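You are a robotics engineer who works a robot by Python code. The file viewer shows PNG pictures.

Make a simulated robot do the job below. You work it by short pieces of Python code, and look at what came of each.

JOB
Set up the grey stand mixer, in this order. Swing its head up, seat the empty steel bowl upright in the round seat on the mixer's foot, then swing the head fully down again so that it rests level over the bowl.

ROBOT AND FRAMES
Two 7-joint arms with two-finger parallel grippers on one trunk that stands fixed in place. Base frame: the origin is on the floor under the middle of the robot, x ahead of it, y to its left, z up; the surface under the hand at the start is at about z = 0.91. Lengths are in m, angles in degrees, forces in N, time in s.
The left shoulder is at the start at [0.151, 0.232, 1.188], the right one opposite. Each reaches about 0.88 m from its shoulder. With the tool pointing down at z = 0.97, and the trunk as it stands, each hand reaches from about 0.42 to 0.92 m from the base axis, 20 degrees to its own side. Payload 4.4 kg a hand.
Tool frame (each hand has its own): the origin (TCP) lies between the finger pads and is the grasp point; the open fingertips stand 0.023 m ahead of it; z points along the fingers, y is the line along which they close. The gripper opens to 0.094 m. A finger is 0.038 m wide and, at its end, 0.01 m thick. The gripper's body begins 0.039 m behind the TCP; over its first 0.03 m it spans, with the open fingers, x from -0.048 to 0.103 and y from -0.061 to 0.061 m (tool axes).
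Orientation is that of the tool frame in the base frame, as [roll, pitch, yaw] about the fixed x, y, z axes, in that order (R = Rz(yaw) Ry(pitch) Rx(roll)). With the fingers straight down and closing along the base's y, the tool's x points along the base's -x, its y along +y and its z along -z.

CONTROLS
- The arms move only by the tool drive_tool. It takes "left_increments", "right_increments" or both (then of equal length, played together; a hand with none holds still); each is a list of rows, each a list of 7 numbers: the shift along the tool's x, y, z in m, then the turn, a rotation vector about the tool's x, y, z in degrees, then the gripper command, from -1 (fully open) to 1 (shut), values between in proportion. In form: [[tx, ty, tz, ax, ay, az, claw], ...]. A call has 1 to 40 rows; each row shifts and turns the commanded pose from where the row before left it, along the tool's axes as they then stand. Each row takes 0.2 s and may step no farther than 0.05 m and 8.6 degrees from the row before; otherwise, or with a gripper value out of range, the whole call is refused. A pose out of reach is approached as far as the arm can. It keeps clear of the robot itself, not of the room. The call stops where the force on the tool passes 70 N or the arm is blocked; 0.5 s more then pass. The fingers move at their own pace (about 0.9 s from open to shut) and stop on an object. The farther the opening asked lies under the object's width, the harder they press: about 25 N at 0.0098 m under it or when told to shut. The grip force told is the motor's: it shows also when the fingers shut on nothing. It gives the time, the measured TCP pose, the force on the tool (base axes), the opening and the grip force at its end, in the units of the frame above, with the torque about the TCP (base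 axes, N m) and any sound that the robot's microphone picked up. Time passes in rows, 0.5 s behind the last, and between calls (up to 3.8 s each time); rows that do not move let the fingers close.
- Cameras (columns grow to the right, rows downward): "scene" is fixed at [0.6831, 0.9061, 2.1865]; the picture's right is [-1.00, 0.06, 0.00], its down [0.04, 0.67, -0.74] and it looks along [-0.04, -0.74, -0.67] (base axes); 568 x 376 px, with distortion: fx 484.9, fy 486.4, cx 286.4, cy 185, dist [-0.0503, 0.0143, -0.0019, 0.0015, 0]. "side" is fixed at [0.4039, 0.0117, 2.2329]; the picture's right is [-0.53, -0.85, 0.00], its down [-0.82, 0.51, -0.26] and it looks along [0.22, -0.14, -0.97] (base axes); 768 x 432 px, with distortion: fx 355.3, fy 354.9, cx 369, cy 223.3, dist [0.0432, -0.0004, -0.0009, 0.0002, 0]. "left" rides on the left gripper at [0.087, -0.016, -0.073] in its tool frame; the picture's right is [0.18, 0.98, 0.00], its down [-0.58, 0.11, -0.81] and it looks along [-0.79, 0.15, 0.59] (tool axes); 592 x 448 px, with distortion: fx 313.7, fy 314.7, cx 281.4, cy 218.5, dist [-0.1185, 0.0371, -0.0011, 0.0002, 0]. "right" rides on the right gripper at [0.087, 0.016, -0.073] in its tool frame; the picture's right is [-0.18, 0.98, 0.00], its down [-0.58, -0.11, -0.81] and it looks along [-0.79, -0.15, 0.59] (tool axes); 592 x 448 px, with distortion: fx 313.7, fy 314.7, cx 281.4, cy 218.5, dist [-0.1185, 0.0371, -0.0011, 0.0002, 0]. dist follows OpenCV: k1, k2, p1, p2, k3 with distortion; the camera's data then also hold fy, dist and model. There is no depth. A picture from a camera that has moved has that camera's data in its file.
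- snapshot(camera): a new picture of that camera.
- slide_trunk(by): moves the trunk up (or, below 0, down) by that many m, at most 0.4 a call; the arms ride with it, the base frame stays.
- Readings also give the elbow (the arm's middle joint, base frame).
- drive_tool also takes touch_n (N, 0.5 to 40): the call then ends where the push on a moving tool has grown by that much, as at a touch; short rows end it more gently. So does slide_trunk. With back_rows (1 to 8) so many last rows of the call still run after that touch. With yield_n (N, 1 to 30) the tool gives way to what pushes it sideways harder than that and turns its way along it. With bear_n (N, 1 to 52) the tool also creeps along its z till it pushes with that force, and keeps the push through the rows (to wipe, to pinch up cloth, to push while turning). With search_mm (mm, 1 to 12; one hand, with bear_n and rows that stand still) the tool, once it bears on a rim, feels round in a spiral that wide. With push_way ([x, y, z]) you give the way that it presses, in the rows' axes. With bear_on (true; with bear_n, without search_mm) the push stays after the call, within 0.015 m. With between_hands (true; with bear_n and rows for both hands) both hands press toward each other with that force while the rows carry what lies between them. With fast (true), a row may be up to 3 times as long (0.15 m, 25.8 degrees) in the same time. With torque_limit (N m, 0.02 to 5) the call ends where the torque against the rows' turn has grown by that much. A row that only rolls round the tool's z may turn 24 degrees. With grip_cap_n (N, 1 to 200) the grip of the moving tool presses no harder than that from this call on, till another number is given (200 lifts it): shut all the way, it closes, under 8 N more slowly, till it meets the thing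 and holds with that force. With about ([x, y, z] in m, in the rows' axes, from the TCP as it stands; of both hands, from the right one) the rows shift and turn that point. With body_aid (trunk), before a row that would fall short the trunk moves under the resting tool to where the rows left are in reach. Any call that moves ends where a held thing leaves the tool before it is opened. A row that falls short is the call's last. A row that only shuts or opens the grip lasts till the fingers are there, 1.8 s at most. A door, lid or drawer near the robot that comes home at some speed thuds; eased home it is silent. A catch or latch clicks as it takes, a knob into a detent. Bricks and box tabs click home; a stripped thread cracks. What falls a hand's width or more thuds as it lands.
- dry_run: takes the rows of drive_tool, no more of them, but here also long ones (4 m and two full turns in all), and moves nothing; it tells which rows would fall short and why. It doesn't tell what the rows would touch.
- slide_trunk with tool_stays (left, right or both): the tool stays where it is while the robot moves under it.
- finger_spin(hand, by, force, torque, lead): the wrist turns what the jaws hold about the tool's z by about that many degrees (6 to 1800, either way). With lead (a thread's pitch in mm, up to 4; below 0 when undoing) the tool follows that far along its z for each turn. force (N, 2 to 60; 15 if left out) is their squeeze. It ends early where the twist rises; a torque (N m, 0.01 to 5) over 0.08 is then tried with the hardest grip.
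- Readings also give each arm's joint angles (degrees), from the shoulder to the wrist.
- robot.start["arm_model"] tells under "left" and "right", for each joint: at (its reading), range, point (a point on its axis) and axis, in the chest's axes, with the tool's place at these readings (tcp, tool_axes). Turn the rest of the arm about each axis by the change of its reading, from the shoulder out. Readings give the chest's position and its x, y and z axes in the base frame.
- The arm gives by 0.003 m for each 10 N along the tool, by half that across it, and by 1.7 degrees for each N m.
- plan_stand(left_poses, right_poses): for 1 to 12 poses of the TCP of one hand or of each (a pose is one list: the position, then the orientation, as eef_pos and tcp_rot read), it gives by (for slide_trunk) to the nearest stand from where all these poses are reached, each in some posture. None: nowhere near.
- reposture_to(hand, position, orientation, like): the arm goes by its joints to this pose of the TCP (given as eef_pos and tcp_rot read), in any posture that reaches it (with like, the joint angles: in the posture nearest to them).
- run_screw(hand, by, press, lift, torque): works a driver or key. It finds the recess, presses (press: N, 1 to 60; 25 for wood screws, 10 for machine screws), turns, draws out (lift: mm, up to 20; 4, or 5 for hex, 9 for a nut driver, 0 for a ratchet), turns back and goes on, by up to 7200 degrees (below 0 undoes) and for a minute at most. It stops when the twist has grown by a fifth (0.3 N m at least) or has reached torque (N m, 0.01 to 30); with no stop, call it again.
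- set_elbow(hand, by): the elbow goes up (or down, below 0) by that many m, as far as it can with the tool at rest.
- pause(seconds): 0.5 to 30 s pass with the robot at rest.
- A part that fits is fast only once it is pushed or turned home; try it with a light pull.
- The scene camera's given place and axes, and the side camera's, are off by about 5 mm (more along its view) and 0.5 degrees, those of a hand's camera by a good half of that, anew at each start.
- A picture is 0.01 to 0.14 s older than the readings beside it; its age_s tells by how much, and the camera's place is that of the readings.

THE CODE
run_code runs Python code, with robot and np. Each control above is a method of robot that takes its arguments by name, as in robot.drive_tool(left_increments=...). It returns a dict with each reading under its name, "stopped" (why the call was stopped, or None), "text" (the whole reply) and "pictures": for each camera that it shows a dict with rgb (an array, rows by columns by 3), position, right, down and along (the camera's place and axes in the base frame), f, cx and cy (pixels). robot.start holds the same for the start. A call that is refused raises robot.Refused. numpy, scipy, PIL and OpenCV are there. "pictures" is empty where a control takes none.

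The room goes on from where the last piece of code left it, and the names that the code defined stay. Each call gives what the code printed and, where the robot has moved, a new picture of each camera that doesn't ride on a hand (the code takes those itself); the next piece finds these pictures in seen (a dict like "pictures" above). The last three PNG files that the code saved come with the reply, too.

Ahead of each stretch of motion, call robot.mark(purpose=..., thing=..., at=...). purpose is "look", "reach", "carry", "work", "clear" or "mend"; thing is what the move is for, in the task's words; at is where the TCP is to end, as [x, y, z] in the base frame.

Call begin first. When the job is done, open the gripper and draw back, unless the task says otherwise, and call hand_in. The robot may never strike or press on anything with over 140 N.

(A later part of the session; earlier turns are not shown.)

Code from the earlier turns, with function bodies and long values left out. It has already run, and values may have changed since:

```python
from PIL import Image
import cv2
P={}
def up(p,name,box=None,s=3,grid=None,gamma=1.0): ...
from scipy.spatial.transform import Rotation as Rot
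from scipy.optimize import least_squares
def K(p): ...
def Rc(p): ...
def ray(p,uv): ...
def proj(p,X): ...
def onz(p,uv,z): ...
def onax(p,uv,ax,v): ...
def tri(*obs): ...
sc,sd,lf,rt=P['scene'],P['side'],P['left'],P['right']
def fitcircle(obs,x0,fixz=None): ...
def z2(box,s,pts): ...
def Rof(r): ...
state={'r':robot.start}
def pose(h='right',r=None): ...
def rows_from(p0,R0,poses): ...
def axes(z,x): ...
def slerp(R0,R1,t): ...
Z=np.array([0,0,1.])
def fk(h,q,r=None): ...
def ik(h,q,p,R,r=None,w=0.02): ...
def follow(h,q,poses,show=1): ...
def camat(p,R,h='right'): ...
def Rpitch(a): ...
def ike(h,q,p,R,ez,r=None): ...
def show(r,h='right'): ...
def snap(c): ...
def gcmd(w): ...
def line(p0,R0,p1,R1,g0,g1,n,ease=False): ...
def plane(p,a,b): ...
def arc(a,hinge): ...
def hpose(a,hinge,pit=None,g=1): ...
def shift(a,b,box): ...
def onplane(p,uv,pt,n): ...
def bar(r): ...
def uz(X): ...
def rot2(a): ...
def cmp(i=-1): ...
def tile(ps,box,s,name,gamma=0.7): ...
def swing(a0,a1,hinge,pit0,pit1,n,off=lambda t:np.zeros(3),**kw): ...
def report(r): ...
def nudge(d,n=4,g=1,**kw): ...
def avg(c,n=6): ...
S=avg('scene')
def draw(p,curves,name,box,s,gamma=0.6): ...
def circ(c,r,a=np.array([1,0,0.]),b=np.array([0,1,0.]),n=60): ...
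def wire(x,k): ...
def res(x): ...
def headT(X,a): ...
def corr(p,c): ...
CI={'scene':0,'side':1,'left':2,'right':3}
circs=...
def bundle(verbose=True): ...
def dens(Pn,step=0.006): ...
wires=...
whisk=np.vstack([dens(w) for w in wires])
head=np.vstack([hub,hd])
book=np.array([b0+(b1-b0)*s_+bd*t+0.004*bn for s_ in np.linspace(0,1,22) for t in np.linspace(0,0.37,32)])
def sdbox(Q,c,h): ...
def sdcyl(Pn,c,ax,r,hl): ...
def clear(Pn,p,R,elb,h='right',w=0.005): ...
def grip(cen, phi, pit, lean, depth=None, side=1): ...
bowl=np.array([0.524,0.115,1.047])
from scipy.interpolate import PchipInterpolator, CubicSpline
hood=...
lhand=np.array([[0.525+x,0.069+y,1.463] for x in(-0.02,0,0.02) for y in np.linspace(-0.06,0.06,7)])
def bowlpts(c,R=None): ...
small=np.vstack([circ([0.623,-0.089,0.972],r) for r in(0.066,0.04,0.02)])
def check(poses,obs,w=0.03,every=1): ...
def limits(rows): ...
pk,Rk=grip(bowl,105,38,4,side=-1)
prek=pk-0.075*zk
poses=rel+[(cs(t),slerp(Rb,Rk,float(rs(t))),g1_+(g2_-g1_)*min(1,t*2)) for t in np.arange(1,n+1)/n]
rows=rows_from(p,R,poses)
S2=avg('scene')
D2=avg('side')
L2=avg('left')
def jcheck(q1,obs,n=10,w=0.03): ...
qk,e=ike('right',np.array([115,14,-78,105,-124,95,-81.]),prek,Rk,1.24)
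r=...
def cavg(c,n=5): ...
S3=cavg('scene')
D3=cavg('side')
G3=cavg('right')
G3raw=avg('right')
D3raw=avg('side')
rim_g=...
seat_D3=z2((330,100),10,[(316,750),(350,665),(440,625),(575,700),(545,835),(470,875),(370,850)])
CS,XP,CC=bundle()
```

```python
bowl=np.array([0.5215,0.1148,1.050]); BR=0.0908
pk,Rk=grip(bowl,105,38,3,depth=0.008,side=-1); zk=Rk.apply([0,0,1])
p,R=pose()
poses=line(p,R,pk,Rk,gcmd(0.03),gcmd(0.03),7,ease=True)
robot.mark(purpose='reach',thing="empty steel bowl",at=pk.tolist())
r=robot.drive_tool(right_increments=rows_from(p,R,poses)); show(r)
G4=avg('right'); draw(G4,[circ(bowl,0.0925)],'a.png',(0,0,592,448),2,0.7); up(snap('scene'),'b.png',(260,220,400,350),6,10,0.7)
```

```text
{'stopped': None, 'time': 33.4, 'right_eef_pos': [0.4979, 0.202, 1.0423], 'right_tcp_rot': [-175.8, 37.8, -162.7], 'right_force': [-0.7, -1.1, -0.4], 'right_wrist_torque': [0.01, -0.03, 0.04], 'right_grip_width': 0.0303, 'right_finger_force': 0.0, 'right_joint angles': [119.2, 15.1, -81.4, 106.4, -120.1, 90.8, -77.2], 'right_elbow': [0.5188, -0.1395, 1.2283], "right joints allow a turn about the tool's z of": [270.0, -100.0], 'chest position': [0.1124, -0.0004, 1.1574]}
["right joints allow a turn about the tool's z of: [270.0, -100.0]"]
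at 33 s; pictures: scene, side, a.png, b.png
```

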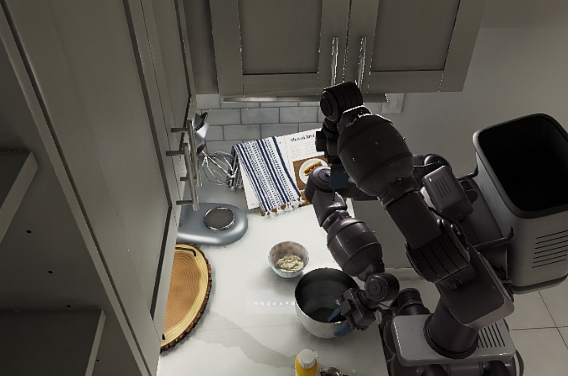

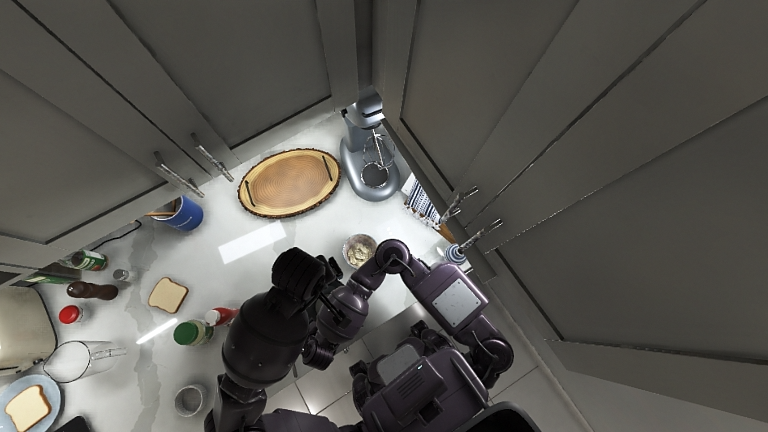

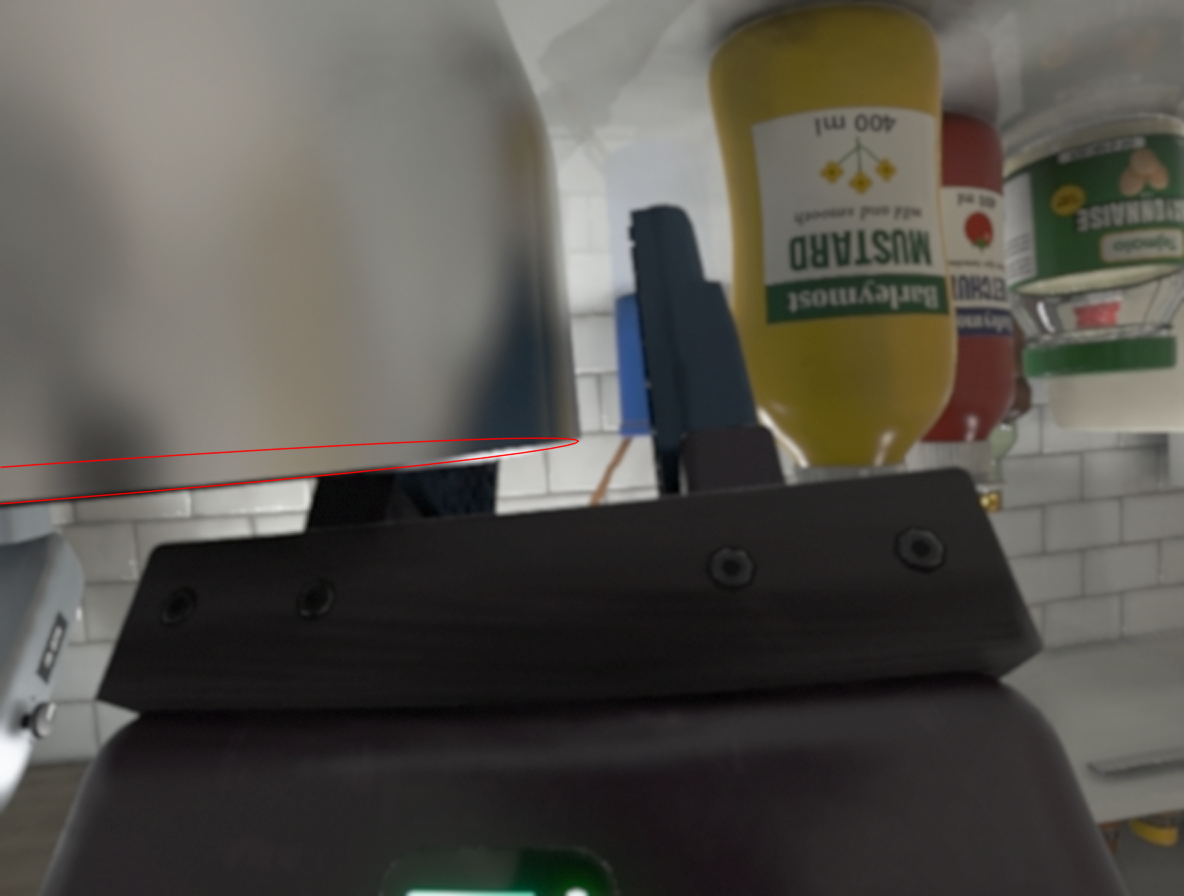

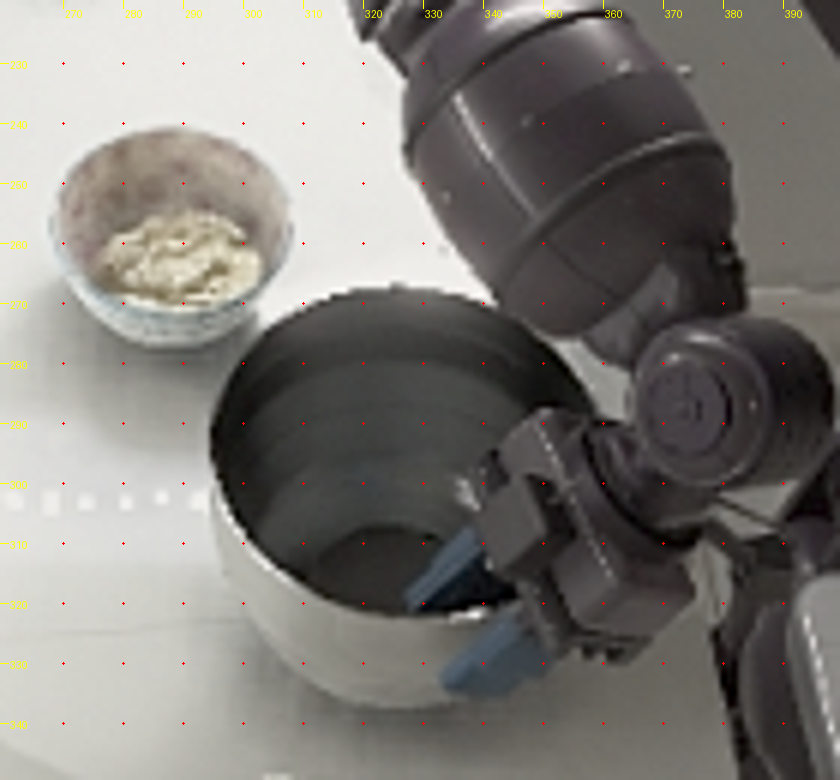

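```python
r=robot.drive_tool(right_increments=[[0,0,0,0,0,0,1]]*2); show(r)
G5=avg('right'); S5=avg('scene'); grip_state=r
relp=Rk.inv().apply(bowl-pk); relR=Rk.inv()
def handfor(c,yw,tilt=Rot.identity()):
    Rb=tilt*Rot.from_euler('z',yw,degrees=True); R=Rb*relR.inv(); return np.array(c)-R.apply(relp),R
if r['right_grip_width']>0.001:
    poses=[(*handfor(bowl+np.array(d),0),1) for d in([0,0,0.005],[0,0,0.014],[0.001,0,0.026],[0.004,-0.001,0.04],[0.009,-0.003,0.05])]
    robot.mark(purpose='carry',thing="empty steel bowl",at=handfor([0.856,-0.297,1.08],-55)[0].tolist())
    r=robot.drive_tool(right_increments=rows_from(pk,Rk,poses)); show(r); cmd=poses[-1]
G6=avg('right'); S6=avg('scene'); D6=avg('side'); L6=avg('left')
p,R=pose(); cb=p+R.apply(relp); Rb=R*relR
rimcurve=cb+Rb.apply(circ([0,0,0],0.0925))
tile([G4,G5,G6],(0,0,400,280),1,'a0.png')
Image.fromarray(cv2.resize(np.hstack([g['rgb'][0:280,0:400] for g in(G4,G5,G6)]),None,fx=1.3,fy=1.3)).save('a.png')
draw(corr(S6,CS[0]),[rimcurve],'b.png',(260,220,400,350),6,0.7)
draw(G6,[rimcurve],'c.png',(0,0,400,280),3,0.7)
```

```text
{'stopped': None, 'time': 34.6, 'right_eef_pos': [0.498, 0.2017, 1.0425], 'right_tcp_rot': [-176.1, 37.9, -162.7], 'right_force': [0.2, -2.2, 0.2], 'right_mean force': [0.29, -0.79, 0.15], 'right_wrist_torque': [0.05, 0.07, 0.03], 'right_grip_width': 0.0086, 'right_finger_force': 24.9, 'right_joint angles': [119.1, 15.3, -81.4, 106.5, -120.2, 90.6, -77.2], 'right_elbow': [0.5176, -0.1388, 1.2307], "right joints allow a turn about the tool's z of": [270.0, -100.0], 'chest position': [0.1123, -0.0005, 1.1575]}
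["right joints allow a turn about the tool's z of: [270.0, -100.0]"]
{'stopped': None, 'time': 36.1, 'right_eef_pos': [0.5066, 0.2001, 1.093], 'right_tcp_rot': [-176.1, 37.9, -162.7], 'right_force': [0.3, -0.3, -5.7], 'right_wrist_torque': [0.46, 0.14, 0.01], 'right_grip_width': 0.0095, 'right_finger_force': 24.7, 'right_joint angles': [122.6, 17.8, -77.4, 105.7, -115.6, 91.8, -80.8], 'right_elbow': [0.5133, -0.1478, 1.2577], "right joints allow a turn about the tool's z of": [270.0, -100.0], 'chest position': [0.1127, -0.0004, 1.1574]}
["right joints allow a turn about the tool's z of: [270.0, -100.0]"]
at 36 s; pictures: scene, side, a.png, b.png, c.png
```

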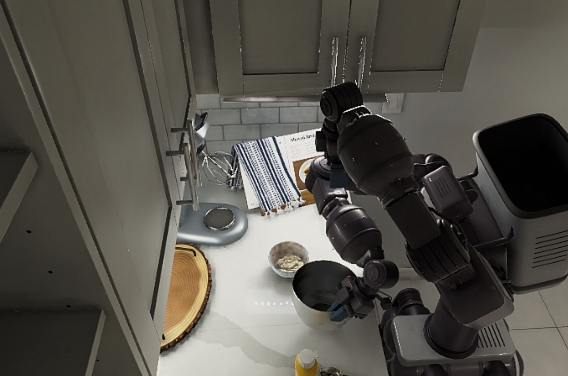

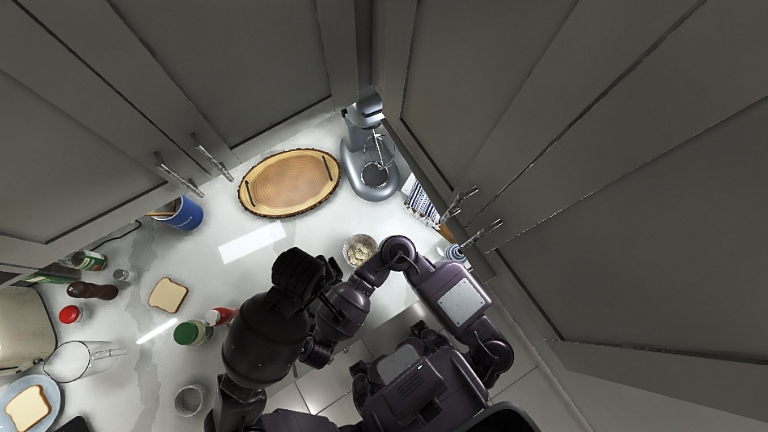

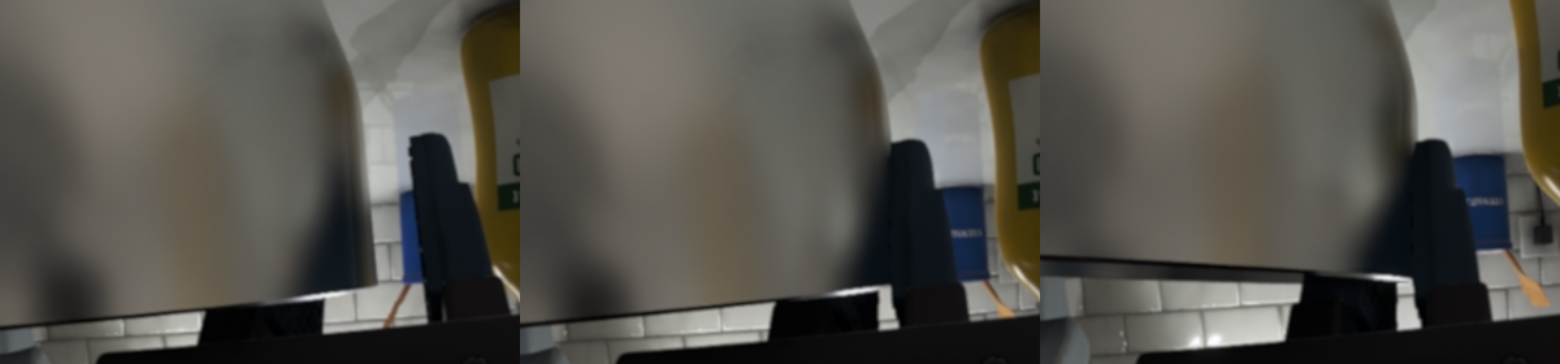

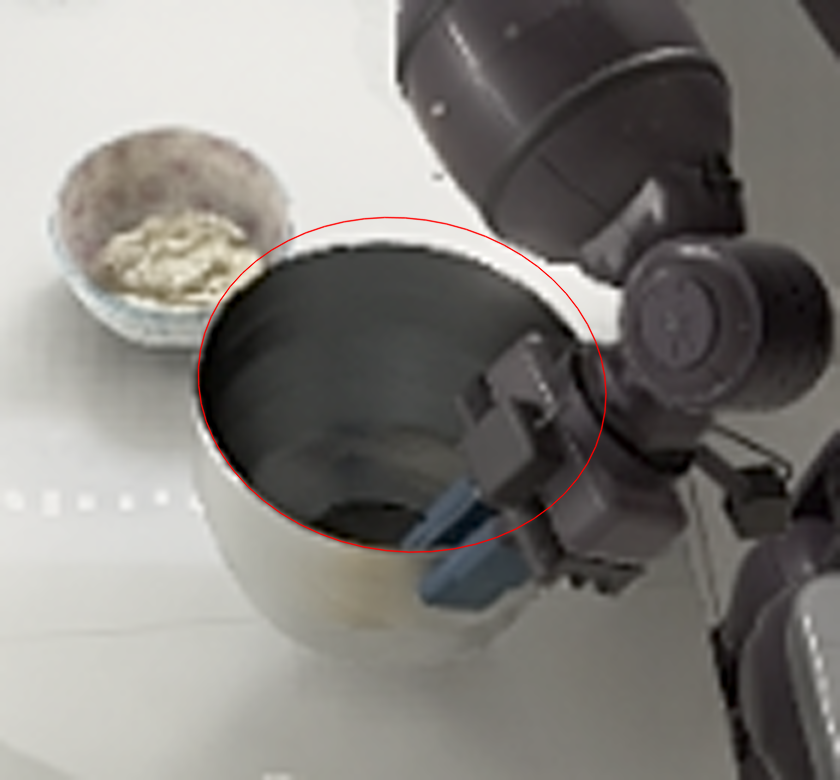

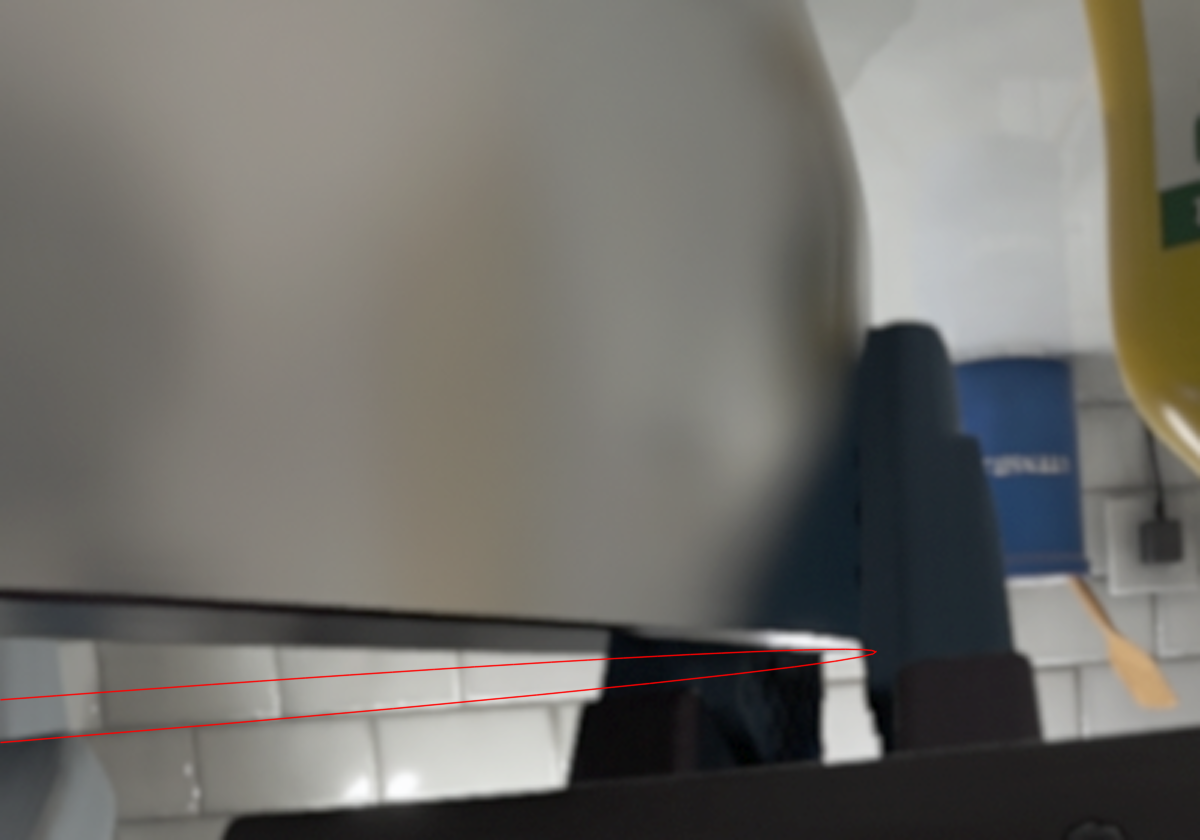

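```python
def fitrim(obs,c0,n0,r=0.0925,extra=None):
    def mk(x):
        Rr=Rot.from_rotvec([x[3],x[4],0]); return x[:3],Rr
    def res(x):
        c,Rr=mk(x); o=[]
        for p,uvs,sig,*rest in obs:
            dz,rr=rest[0] if rest else (0,r)
            X=c+Rr.apply(circ([0,0,-dz],rr,n=361))
            Xc=(X-p['position'])@Rc(p).T; ok=(Xc[:,2]>0)&(np.hypot(Xc[:,0],Xc[:,1])<1.4*Xc[:,2])
            uv=proj(p,X); uv[~ok]=1e5
            A=uv[:-1];B=uv[1:];d=B-A; good=ok[:-1]&ok[1:]; A=A[good];d=d[good]
            for q in uvs:
                t=np.clip(((q-A)*d).sum(1)/((d*d).sum(1)+1e-12),0,1); e=q-(A+t[:,None]*d); dist=np.linalg.norm(e,axis=1); i=dist.argmin()
                o.append(dist[i]*np.sign(d[i,0]*e[i,1]-d[i,1]*e[i,0])/sig)
        if extra: o+=list(extra(c,Rr))
        return np.array(o)
    s=least_squares(res,np.r_[c0,n0],x_scale=[.01,.01,.01,.1,.1],diff_step=None); c,Rr=mk(s.x); print('rim',c,'tilt',np.degrees(s.x[3:]),'res',np.round(s.fun,1)); return c,Rr
gp=np.array(z2((0,0),3,[(5,592),(300,606),(600,623),(760,631),(850,637),(5,638),(200,641),(400,647),(580,652)]))
sp=np.array(z2((260,220),6,[(196,380),(225,305),(290,258),(380,243),(480,262),(560,320),(215,455),(270,510),(340,540)]))
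c,Rr=fitrim([(G6,gp,1.5),(corr(S6,CS[0]),sp,0.4)],cb-[0,0,0.012],[0.12,0.03])
relp=R.inv().apply(c-p); relR=R.inv()*Rr; print(relp)
```

```text
rim [0.5322 0.1102 1.0895] tilt [6.3638 1.3314] res [-0.5 -0.1  0.3 -0.4 -1.4 -0.4  0.2 -0.1 -0.5 -1.5  0.6  1.5  0.  -1.  -2.3 -1.3 -0.6 -0.1]
[ 0.004  -0.0931  0.0077]
at 36 s; pictures: none, as the robot has not moved
```

```python
seat=np.array([0.856,-0.2967,0.941])
whisk=whisk+np.array([-0.002,0.003,0.002]) if 'wshift' not in globals() else whisk; wshift=1
YW=-52
c0=c.copy(); Rr0=Rr
stage=np.array([0.775,-0.135,1.112]); over=np.array([seat[0],seat[1],1.102])
cs=CubicSpline([0,0.2,0.6,1],[c0,[0.585,0.092,1.118],[0.705,-0.005,1.125],stage])
n=16
ts=np.arange(1,n+1)/n; ts=0.45*ts+0.55*(3*ts**2-2*ts**3)
car=[(*handfor(cs(t),YW*t,slerp(Rr0,Rot.identity(),min(1,t*3))),1) for t in ts]
fin=[(*handfor(stage+(over-stage)*t,YW),1) for t in np.arange(1,9)/8]+[(*handfor(over-0.022*Z,YW),1)]
p,R=pose()
check(car+fin,{'hood':hood,'wh':whisk,'head':head,'lh':lhand},w=0.01)
for P_,R_,_ in (car+fin)[::2]:
    B=bowlpts(P_+R_.apply(relp),R_*relR); print({k:round(float(np.min(np.linalg.norm(B[:,None]-o[None],axis=2))),3) for k,o in(('wh',whisk),('small',small),('book',book))})
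rows=rows_from(p,R,car+fin);print(limits(rows),robot.dry_run(right_increments=rows)['text'])
print('tray handle',tri((corr(sc,CS[0]),(194,254)),(corr(sd,CS[1]),(331,180))))
```

```text
0 [0.517 0.2   1.098] [ 123   18  -77  103 -115   92  -82] 0.0 [ 0.51 -0.15  1.26] {'hood': (0.144, 'fore'), 'wh': (0.243, 'fore'), 'head': (0.307, 'fore'), 'lh': (0.153, 'fore')}
1 [0.533 0.198 1.105] [ 124   18  -77  101 -114   93  -83] 0.0 [ 0.51 -0.15  1.26] {'hood': (0.141, 'fore'), 'wh': (0.245, 'fore'), 'head': (0.308, 'fore'), 'lh': (0.148, 'fore')}
2 [0.552 0.193 1.11 ] [ 124   18  -78   98 -113   94  -84] 0.0 [ 0.51 -0.15  1.27] {'hood': (0.138, 'fore'), 'wh': (0.246, 'fore'), 'head': (0.309, 'fore'), 'lh': (0.143, 'fore')}
3 [0.575 0.185 1.115] [ 124   19  -78   94 -112   95  -86] 0.0 [ 0.51 -0.15  1.27] {'hood': (0.135, 'fore'), 'wh': (0.247, 'fore'), 'head': (0.309, 'fore'), 'lh': (0.14, 'fore')}
4 [0.602 0.174 1.118] [ 124   19  -79   91 -112   96  -87] 0.0 [ 0.51 -0.16  1.27] {'hood': (0.132, 'fore'), 'wh': (0.247, 'fore'), 'head': (0.309, 'fore'), 'lh': (0.139, 'fore')}
5 [0.631 0.158 1.119] [ 124   20  -80   87 -112   96  -89] 0.0 [ 0.52 -0.16  1.27] {'hood': (0.13, 'fore'), 'wh': (0.247, 'fore'), 'head': (0.31, 'fore'), 'lh': (0.139, 'fore')}
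6 [0.662 0.139 1.121] [ 123   22  -81   83 -112   96  -90] 0.0 [ 0.52 -0.17  1.27] {'hood': (0.128, 'fore'), 'wh': (0.245, 'fore'), 'head': (0.309, 'fore'), 'lh': (0.14, 'fore')}
7 [0.693 0.116 1.12 ] [ 122   23  -82   80 -112   96  -91] 0.0 [ 0.52 -0.18  1.26] {'hood': (0.129, 'fore'), 'wh': (0.243, 'fore'), 'head': (0.303, 'fore'), 'lh': (0.143, 'fore')}
8 [0.722 0.092 1.119] [ 122   24  -83   76 -112   96  -92] 0.0 [ 0.52 -0.19  1.26] {'hood': (0.131, 'fore'), 'wh': (0.23, 'fore'), 'head': (0.291, 'fore'), 'lh': (0.149, 'fore')}
9 [0.749 0.066 1.116] [ 121   25  -83   72 -113   95  -93] 0.0 [ 0.52 -0.2   1.26] {'hood': (0.134, 'fore'), 'wh': (0.218, 'fore'), 'head': (0.273, 'fore'), 'lh': (0.158, 'fore')}
10 [0.773 0.039 1.113] [ 120   27  -84   69 -113   95  -94] 0.0 [ 0.53 -0.21  1.25] {'hood': (0.137, 'fore'), 'wh': (0.201, 'fore'), 'head': (0.257, 'fore'), 'lh': (0.168, 'fore')}
11 [0.792 0.014 1.11 ] [ 119   27  -84   66 -113   95  -94] 0.0 [ 0.53 -0.22  1.25] {'hood': (0.141, 'fore'), 'wh': (0.185, 'fore'), 'head': (0.244, 'fore'), 'lh': (0.179, 'fore')}
12 [ 0.807 -0.009  1.108] [ 118   28  -85   63 -113   95  -95] 0.0 [ 0.53 -0.22  1.24] {'hood': (0.144, 'fore'), 'wh': (0.171, 'fore'), 'head': (0.23, 'fore'), 'lh': (0.189, 'fore')}
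13 [ 0.818 -0.03   1.106] [ 118   29  -85   61 -113   95  -95] 0.0 [ 0.53 -0.23  1.24] {'hood': (0.147, 'fore'), 'wh': (0.16, 'fore'), 'head': (0.218, 'fore'), 'lh': (0.198, 'fore')}
14 [ 0.826 -0.047  1.105] [ 117   30  -86   60 -113   95  -95] 0.0 [ 0.53 -0.23  1.24] {'hood': (0.148, 'fore'), 'wh': (0.151, 'fore'), 'head': (0.207, 'fore'), 'lh': (0.205, 'fore')}
15 [ 0.83  -0.06   1.105] [ 117   31  -86   59 -113   95  -94] 0.0 [ 0.53 -0.24  1.24] {'hood': (0.149, 'fore'), 'wh': (0.144, 'fore'), 'head': (0.199, 'fore'), 'lh': (0.21, 'fore')}
16 [ 0.84  -0.08   1.104] [ 117   32  -86   59 -114   94  -96] 0.0 [ 0.53 -0.25  1.24] {'hood': (0.148, 'fore'), 'wh': (0.128, 'rail'), 'head': (0.184, 'fore'), 'lh': (0.22, 'fore')}
17 [ 0.85  -0.1    1.102] [ 116   33  -86   58 -114   92  -98] 0.0 [ 0.53 -0.26  1.24] {'hood': (0.147, 'fore'), 'wh': (0.107, 'rail'), 'head': (0.167, 'rail'), 'lh': (0.23, 'fore')}
18 [ 0.86  -0.12   1.101] [ 115   35  -86   56 -114   91 -100] 0.0 [ 0.53 -0.27  1.24] {'hood': (0.147, 'fore'), 'wh': (0.087, 'rail'), 'head': (0.149, 'back'), 'lh': (0.241, 'fore')}
19 [ 0.87  -0.141  1.1  ] [ 115   36  -86   55 -114   89 -103] 0.0 [ 0.53 -0.27  1.23] {'hood': (0.145, 'fore'), 'wh': (0.069, 'rail'), 'head': (0.13, 'back'), 'lh': (0.252, 'fore')}
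20 [ 0.881 -0.161  1.099] [ 114   36  -87   52 -114   88 -105] 0.0 [ 0.53 -0.28  1.23] {'hood': (0.143, 'fore'), 'wh': (0.053, 'rail'), 'head': (0.112, 'back'), 'lh': (0.262, 'fore')}
21 [ 0.891 -0.181  1.097] [ 114   37  -87   50 -115   86 -108] 0.0 [ 0.53 -0.29  1.23] {'hood': (0.143, 'fore'), 'wh': (0.04, 'rail'), 'head': (0.095, 'back'), 'lh': (0.273, 'fore')}
22 [ 0.901 -0.201  1.096] [ 113   37  -87   47 -115   84 -110] 0.0 [ 0.53 -0.29  1.22] {'hood': (0.144, 'fore'), 'wh': (0.029, 'rail'), 'head': (0.077, 'back'), 'lh': (0.283, 'fore')}
23 [ 0.911 -0.221  1.095] [ 113   37  -87   43 -114   82 -114] 0.0 [ 0.53 -0.29  1.22] {'hood': (0.146, 'fore'), 'wh': (0.019, 'rail'), 'head': (0.06, 'back'), 'lh': (0.292, 'fore')}
24 [ 0.911 -0.221  1.073] [ 111   37  -87   44 -115   81 -112] 0.0 [ 0.53 -0.29  1.21] {'hood': (0.16, 'fore'), 'wh': (0.018, 'fore'), 'head': (0.073, 'back'), 'lh': (0.303, 'fore')}
{'wh': 0.36, 'small': 0.081, 'book': 0.424}
{'wh': 0.335, 'small': 0.071, 'book': 0.414}
{'wh': 0.294, 'small': 0.052, 'book': 0.385}
{'wh': 0.24, 'small': 0.031, 'book': 0.343}
{'wh': 0.181, 'small': 0.017, 'book': 0.292}
{'wh': 0.124, 'small': 0.014, 'book': 0.242}
{'wh': 0.081, 'small': 0.026, 'book': 0.2}
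{'wh': 0.056, 'small': 0.033, 'book': 0.17}
{'wh': 0.039, 'small': 0.048, 'book': 0.144}
{'wh': 0.027, 'small': 0.079, 'book': 0.112}
{'wh': 0.031, 'small': 0.112, 'book': 0.082}
{'wh': 0.058, 'small': 0.149, 'book': 0.058}
{'wh': 0.072, 'small': 0.165, 'book': 0.043}
(np.float64(0.03848890487254837), np.float64(4.129785156249999)) every row is in reach
tray handle (array([ 0.9297, -0.1414,  0.9376]), [[0.4, 0.2], [-0.1, -0.4]])
at 36 s; pictures: scene, side
```

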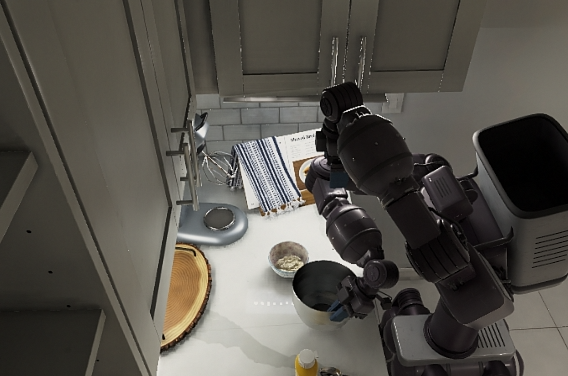

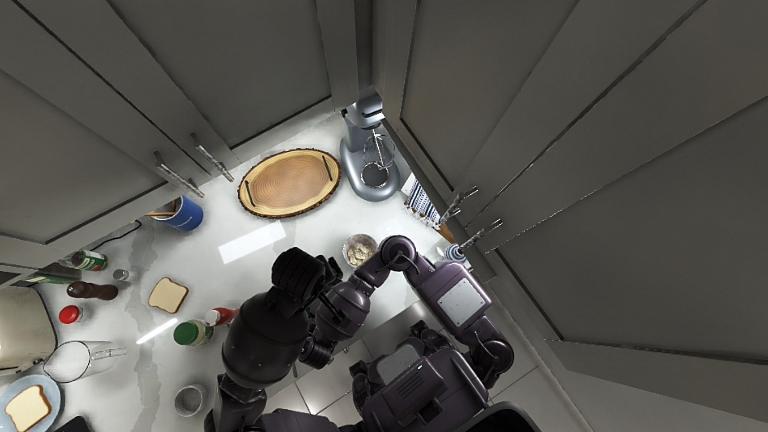

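```python
stage=np.array([0.782,-0.135,1.112])
cs=CubicSpline([0,0.2,0.6,1],[c0,[0.588,0.095,1.126],[0.715,0.003,1.14],stage])
car=[(*handfor(cs(t),YW*t,slerp(Rr0,Rot.identity(),min(1,t*3))),1) for t in ts]
p,R=pose()
robot.mark(purpose='carry',thing="empty steel bowl",at=handfor([seat[0],seat[1],1.08],YW)[0].tolist())
r=robot.drive_tool(right_increments=rows_from(p,R,car)); show(r)
def bowlview():
    global G7,S7,D7,L7,cb,Rb
    G7=avg('right'); S7=cavg('scene'); D7=cavg('side'); L7=cavg('left')
    p,R=pose(); cb=p+R.apply(relp); Rb=R*relR; print('rim',cb,Rb.apply([0,0,1]))
    cv=[cb+Rb.apply(circ([0,0,0],0.0925)),cb+Rb.apply(circ([0,0,-0.133],0.044)),circ([seat[0],seat[1],0.9452],0.0534)]
    draw(S7,cv,'t1.png',(170,140,300,290),5,0.7);draw(D7,cv,'t2.png',(300,105,430,255),5,0.7)
    Image.fromarray(np.hstack([np.array(Image.open(f)) for f in('t1.png','t2.png')])).save('a.png')
    draw(L7,cv,'b.png',(0,0,260,200),4,0.7)
    draw(G7,cv[:1],'c.png',(0,0,400,280),3,0.7)
bowlview()
```

```text
{'stopped': None, 'time': 39.9, 'right_eef_pos': [0.837, -0.0612, 1.1044], 'right_tcp_rot': [-167.9, 37.0, 150.5], 'right_force': [-0.1, 0.4, -5.1], 'right_wrist_torque': [0.42, -0.29, -0.01], 'right_grip_width': 0.0095, 'right_finger_force': 25.2, 'right_joint angles': [116.8, 29.7, -85.7, 56.7, -113.6, 94.3, -96.1], 'right_elbow': [0.5298, -0.2332, 1.2418], "right joints allow a turn about the tool's z of": [280.0, -70.0], 'chest position': [0.1123, -0.0006, 1.1577]}
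["right joints allow a turn about the tool's z of: [280.0, -70.0]"]
rim [ 0.7823 -0.1367  1.1116] [0.0006 0.0011 1.    ]
at 40 s; pictures: scene, side, a.png, b.png, c.png
```

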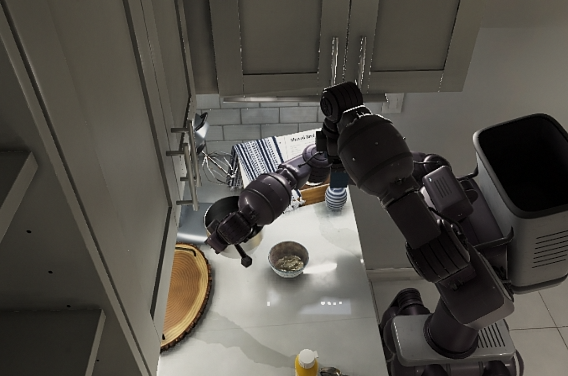

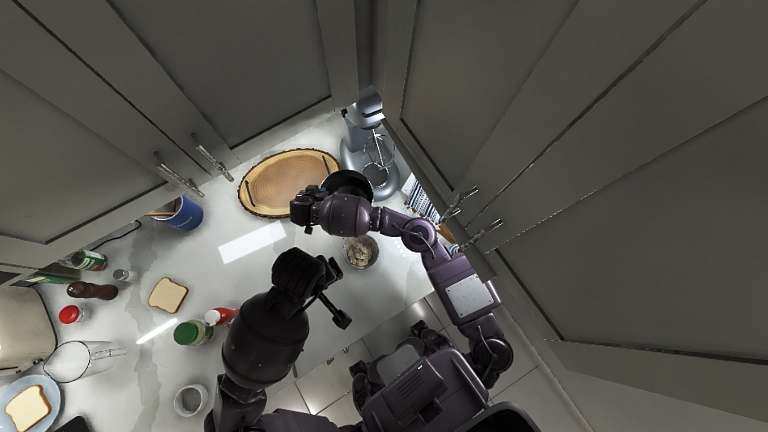

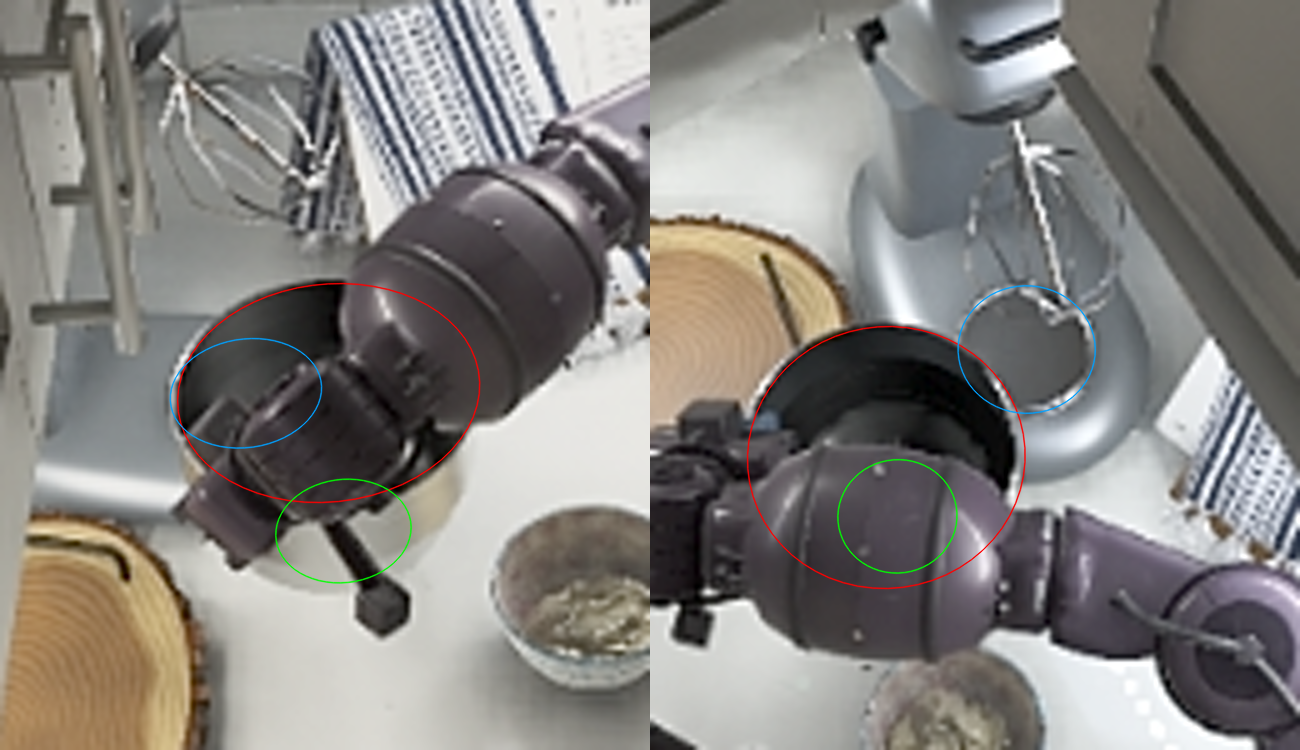

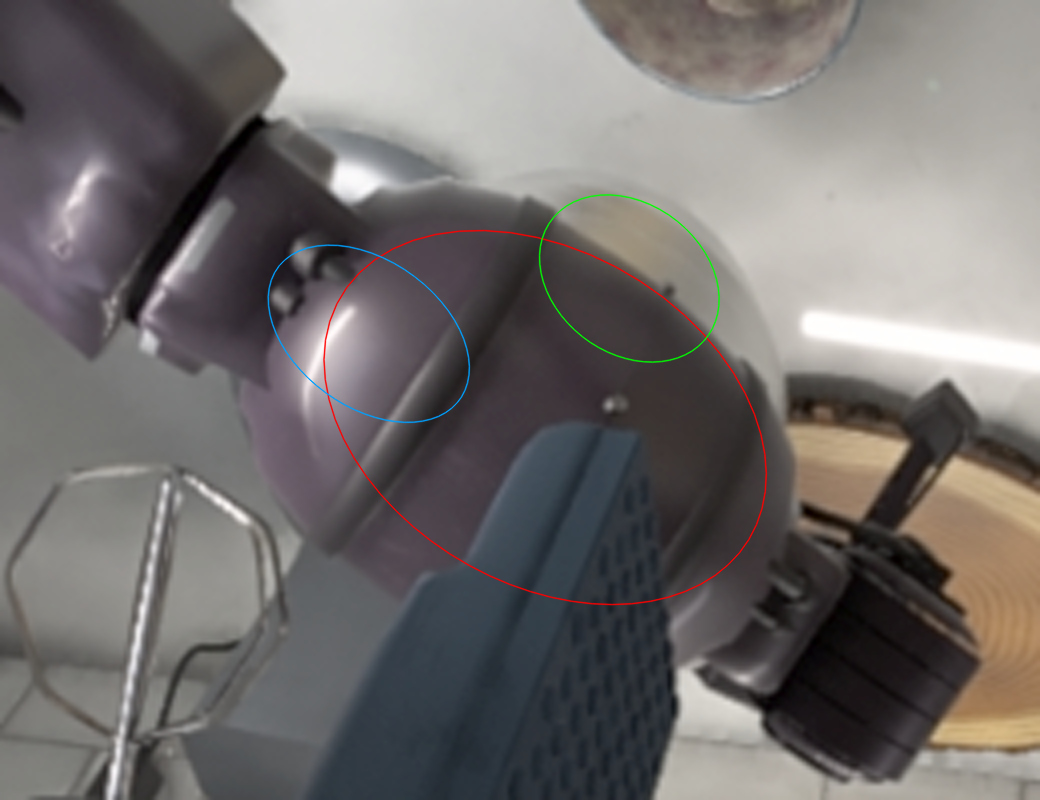

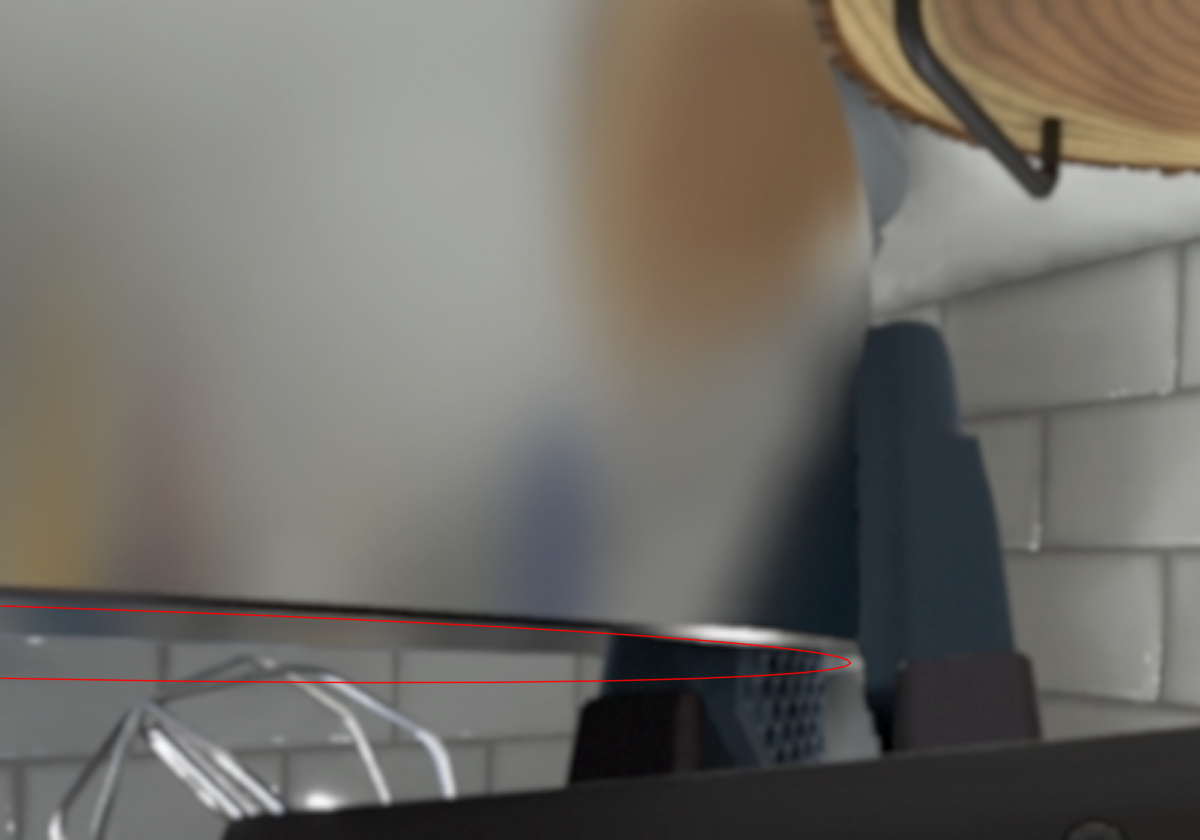

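```python
rs_=robot.snapshot(camera='right'); print({k:rs_[k] for k in rs_ if k.startswith('right_') or k=='time'})
def toolof(g):
    pp,RR=pose('right',robot.start); Rrel=RR.as_matrix().T@Rc(P['right']).T; prel=RR.inv().apply(P['right']['position']-pp)
    Rt=Rc(g).T@Rrel.T; return g['position']-Rt@prel,Rot.from_matrix(Rt)
for g in(G4,G5,G6,G7):
    a,b=toolof(g); print(a,b.as_euler('xyz',degrees=True))
pp,RR=pose('right',robot.start);print(RR.inv().apply(P['right']['position']-pp))
gp=np.array(z2((0,0),3,[(5,590),(300,603),(600,621),(760,630),(850,637),(5,634),(200,638),(400,645),(580,651)]))
sp=np.array(z2((170,140),5,[(172,400),(190,345),(230,305),(280,285),(335,279),(185,450),(460,425)]))
dp=np.array(z2((300,105),5,[(105,415),(135,368),(185,335),(240,325),(300,343),(345,385),(368,440),(367,480)]))
c,Rr=fitrim([(G7,gp,1.5),(S7,sp,0.4),(D7,dp,0.4)],cb,[0.0,0.0])
c,Rr=fitrim([(corr(G7,CS[3]),gp,1.5),(S7,sp,0.4),(D7,dp,0.4)],cb,[0.0,0.0])
print('bottom',c+Rr.apply([0,0,-0.138]))
```

```text
{}
[0.4966 0.2018 1.0429] [-175.6944   37.7618 -162.5385]
[0.4968 0.2015 1.0431] [-175.9609   37.758  -162.6366]
[0.5066 0.1988 1.0951] [-176.0624   37.8879 -162.6972]
[ 0.8359 -0.0618  1.1042] [-167.8124   36.9421  150.4909]
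[ 0.0876  0.0172 -0.0731]
rim [ 0.7847 -0.1341  1.1122] tilt [-3.5265 -0.3773] res [ 0.5  0.2 -0.6 -0.3 -0.1 -0.2 -0.5  0.   0.7  0.4  0.8  1.7  0.8  0.1  0.7 -3.5 -2.1 -1.9 -1.6 -1.1 -1.9 -2.2 -0.4  0.4]
rim [ 0.7859 -0.1367  1.1109] tilt [-0.2313  0.6034] res [-1.6 -1.1 -0.  -0.1 -0.4  0.2  0.5 -0.2 -1.  -0.2  1.2  3.3  2.9  2.3  0.8 -1.3 -1.7 -1.8 -1.6 -1.1 -2.4 -3.3 -1.7 -0.6]
bottom [ 0.7844 -0.1373  0.9729]
at 40 s; pictures: none, as the robot has not moved
```

```python
pc,Rcm=car[-1][:2]
relp=Rcm.inv().apply(np.array([0.785,-0.136,1.1112])-pc); relR=Rcm.inv()*Rot.from_euler('z',YW,degrees=True)
st=np.array([0.785,-0.136,1.1112]); over=np.array([seat[0],seat[1],1.100])
n=14; ts=np.arange(1,n+1)/n; ts=0.3*ts+0.7*(3*ts**2-2*ts**3)
fin=[(*handfor(st+(over-st)*np.array([t,t,min(1,1.6*t)]),YW),1) for t in ts]
r=robot.drive_tool(right_increments=rows_from(pc,Rcm,fin)); show(r)
bowlview()
```

```text
{'stopped': None, 'time': 43.7, 'right_eef_pos': [0.908, -0.2196, 1.0926], 'right_tcp_rot': [-168.0, 37.0, 150.5], 'right_force': [-0.1, -0.4, -6.3], 'right_wrist_torque': [0.41, -0.26, -0.01], 'right_grip_width': 0.0095, 'right_finger_force': 25.4, 'right_joint angles': [112.5, 37.7, -87.0, 44.7, -114.2, 82.1, -112.8], 'right_elbow': [0.5265, -0.2929, 1.2236], "right joints allow a turn about the tool's z of": [300.0, -60.0], 'chest position': [0.1126, -0.0006, 1.1576]}
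["right joints allow a turn about the tool's z of: [300.0, -60.0]"]
rim [ 0.8564 -0.2962  1.0988] [-0.0001 -0.0001  1.    ]
at 44 s; pictures: scene, side, a.png, b.png, c.png
```

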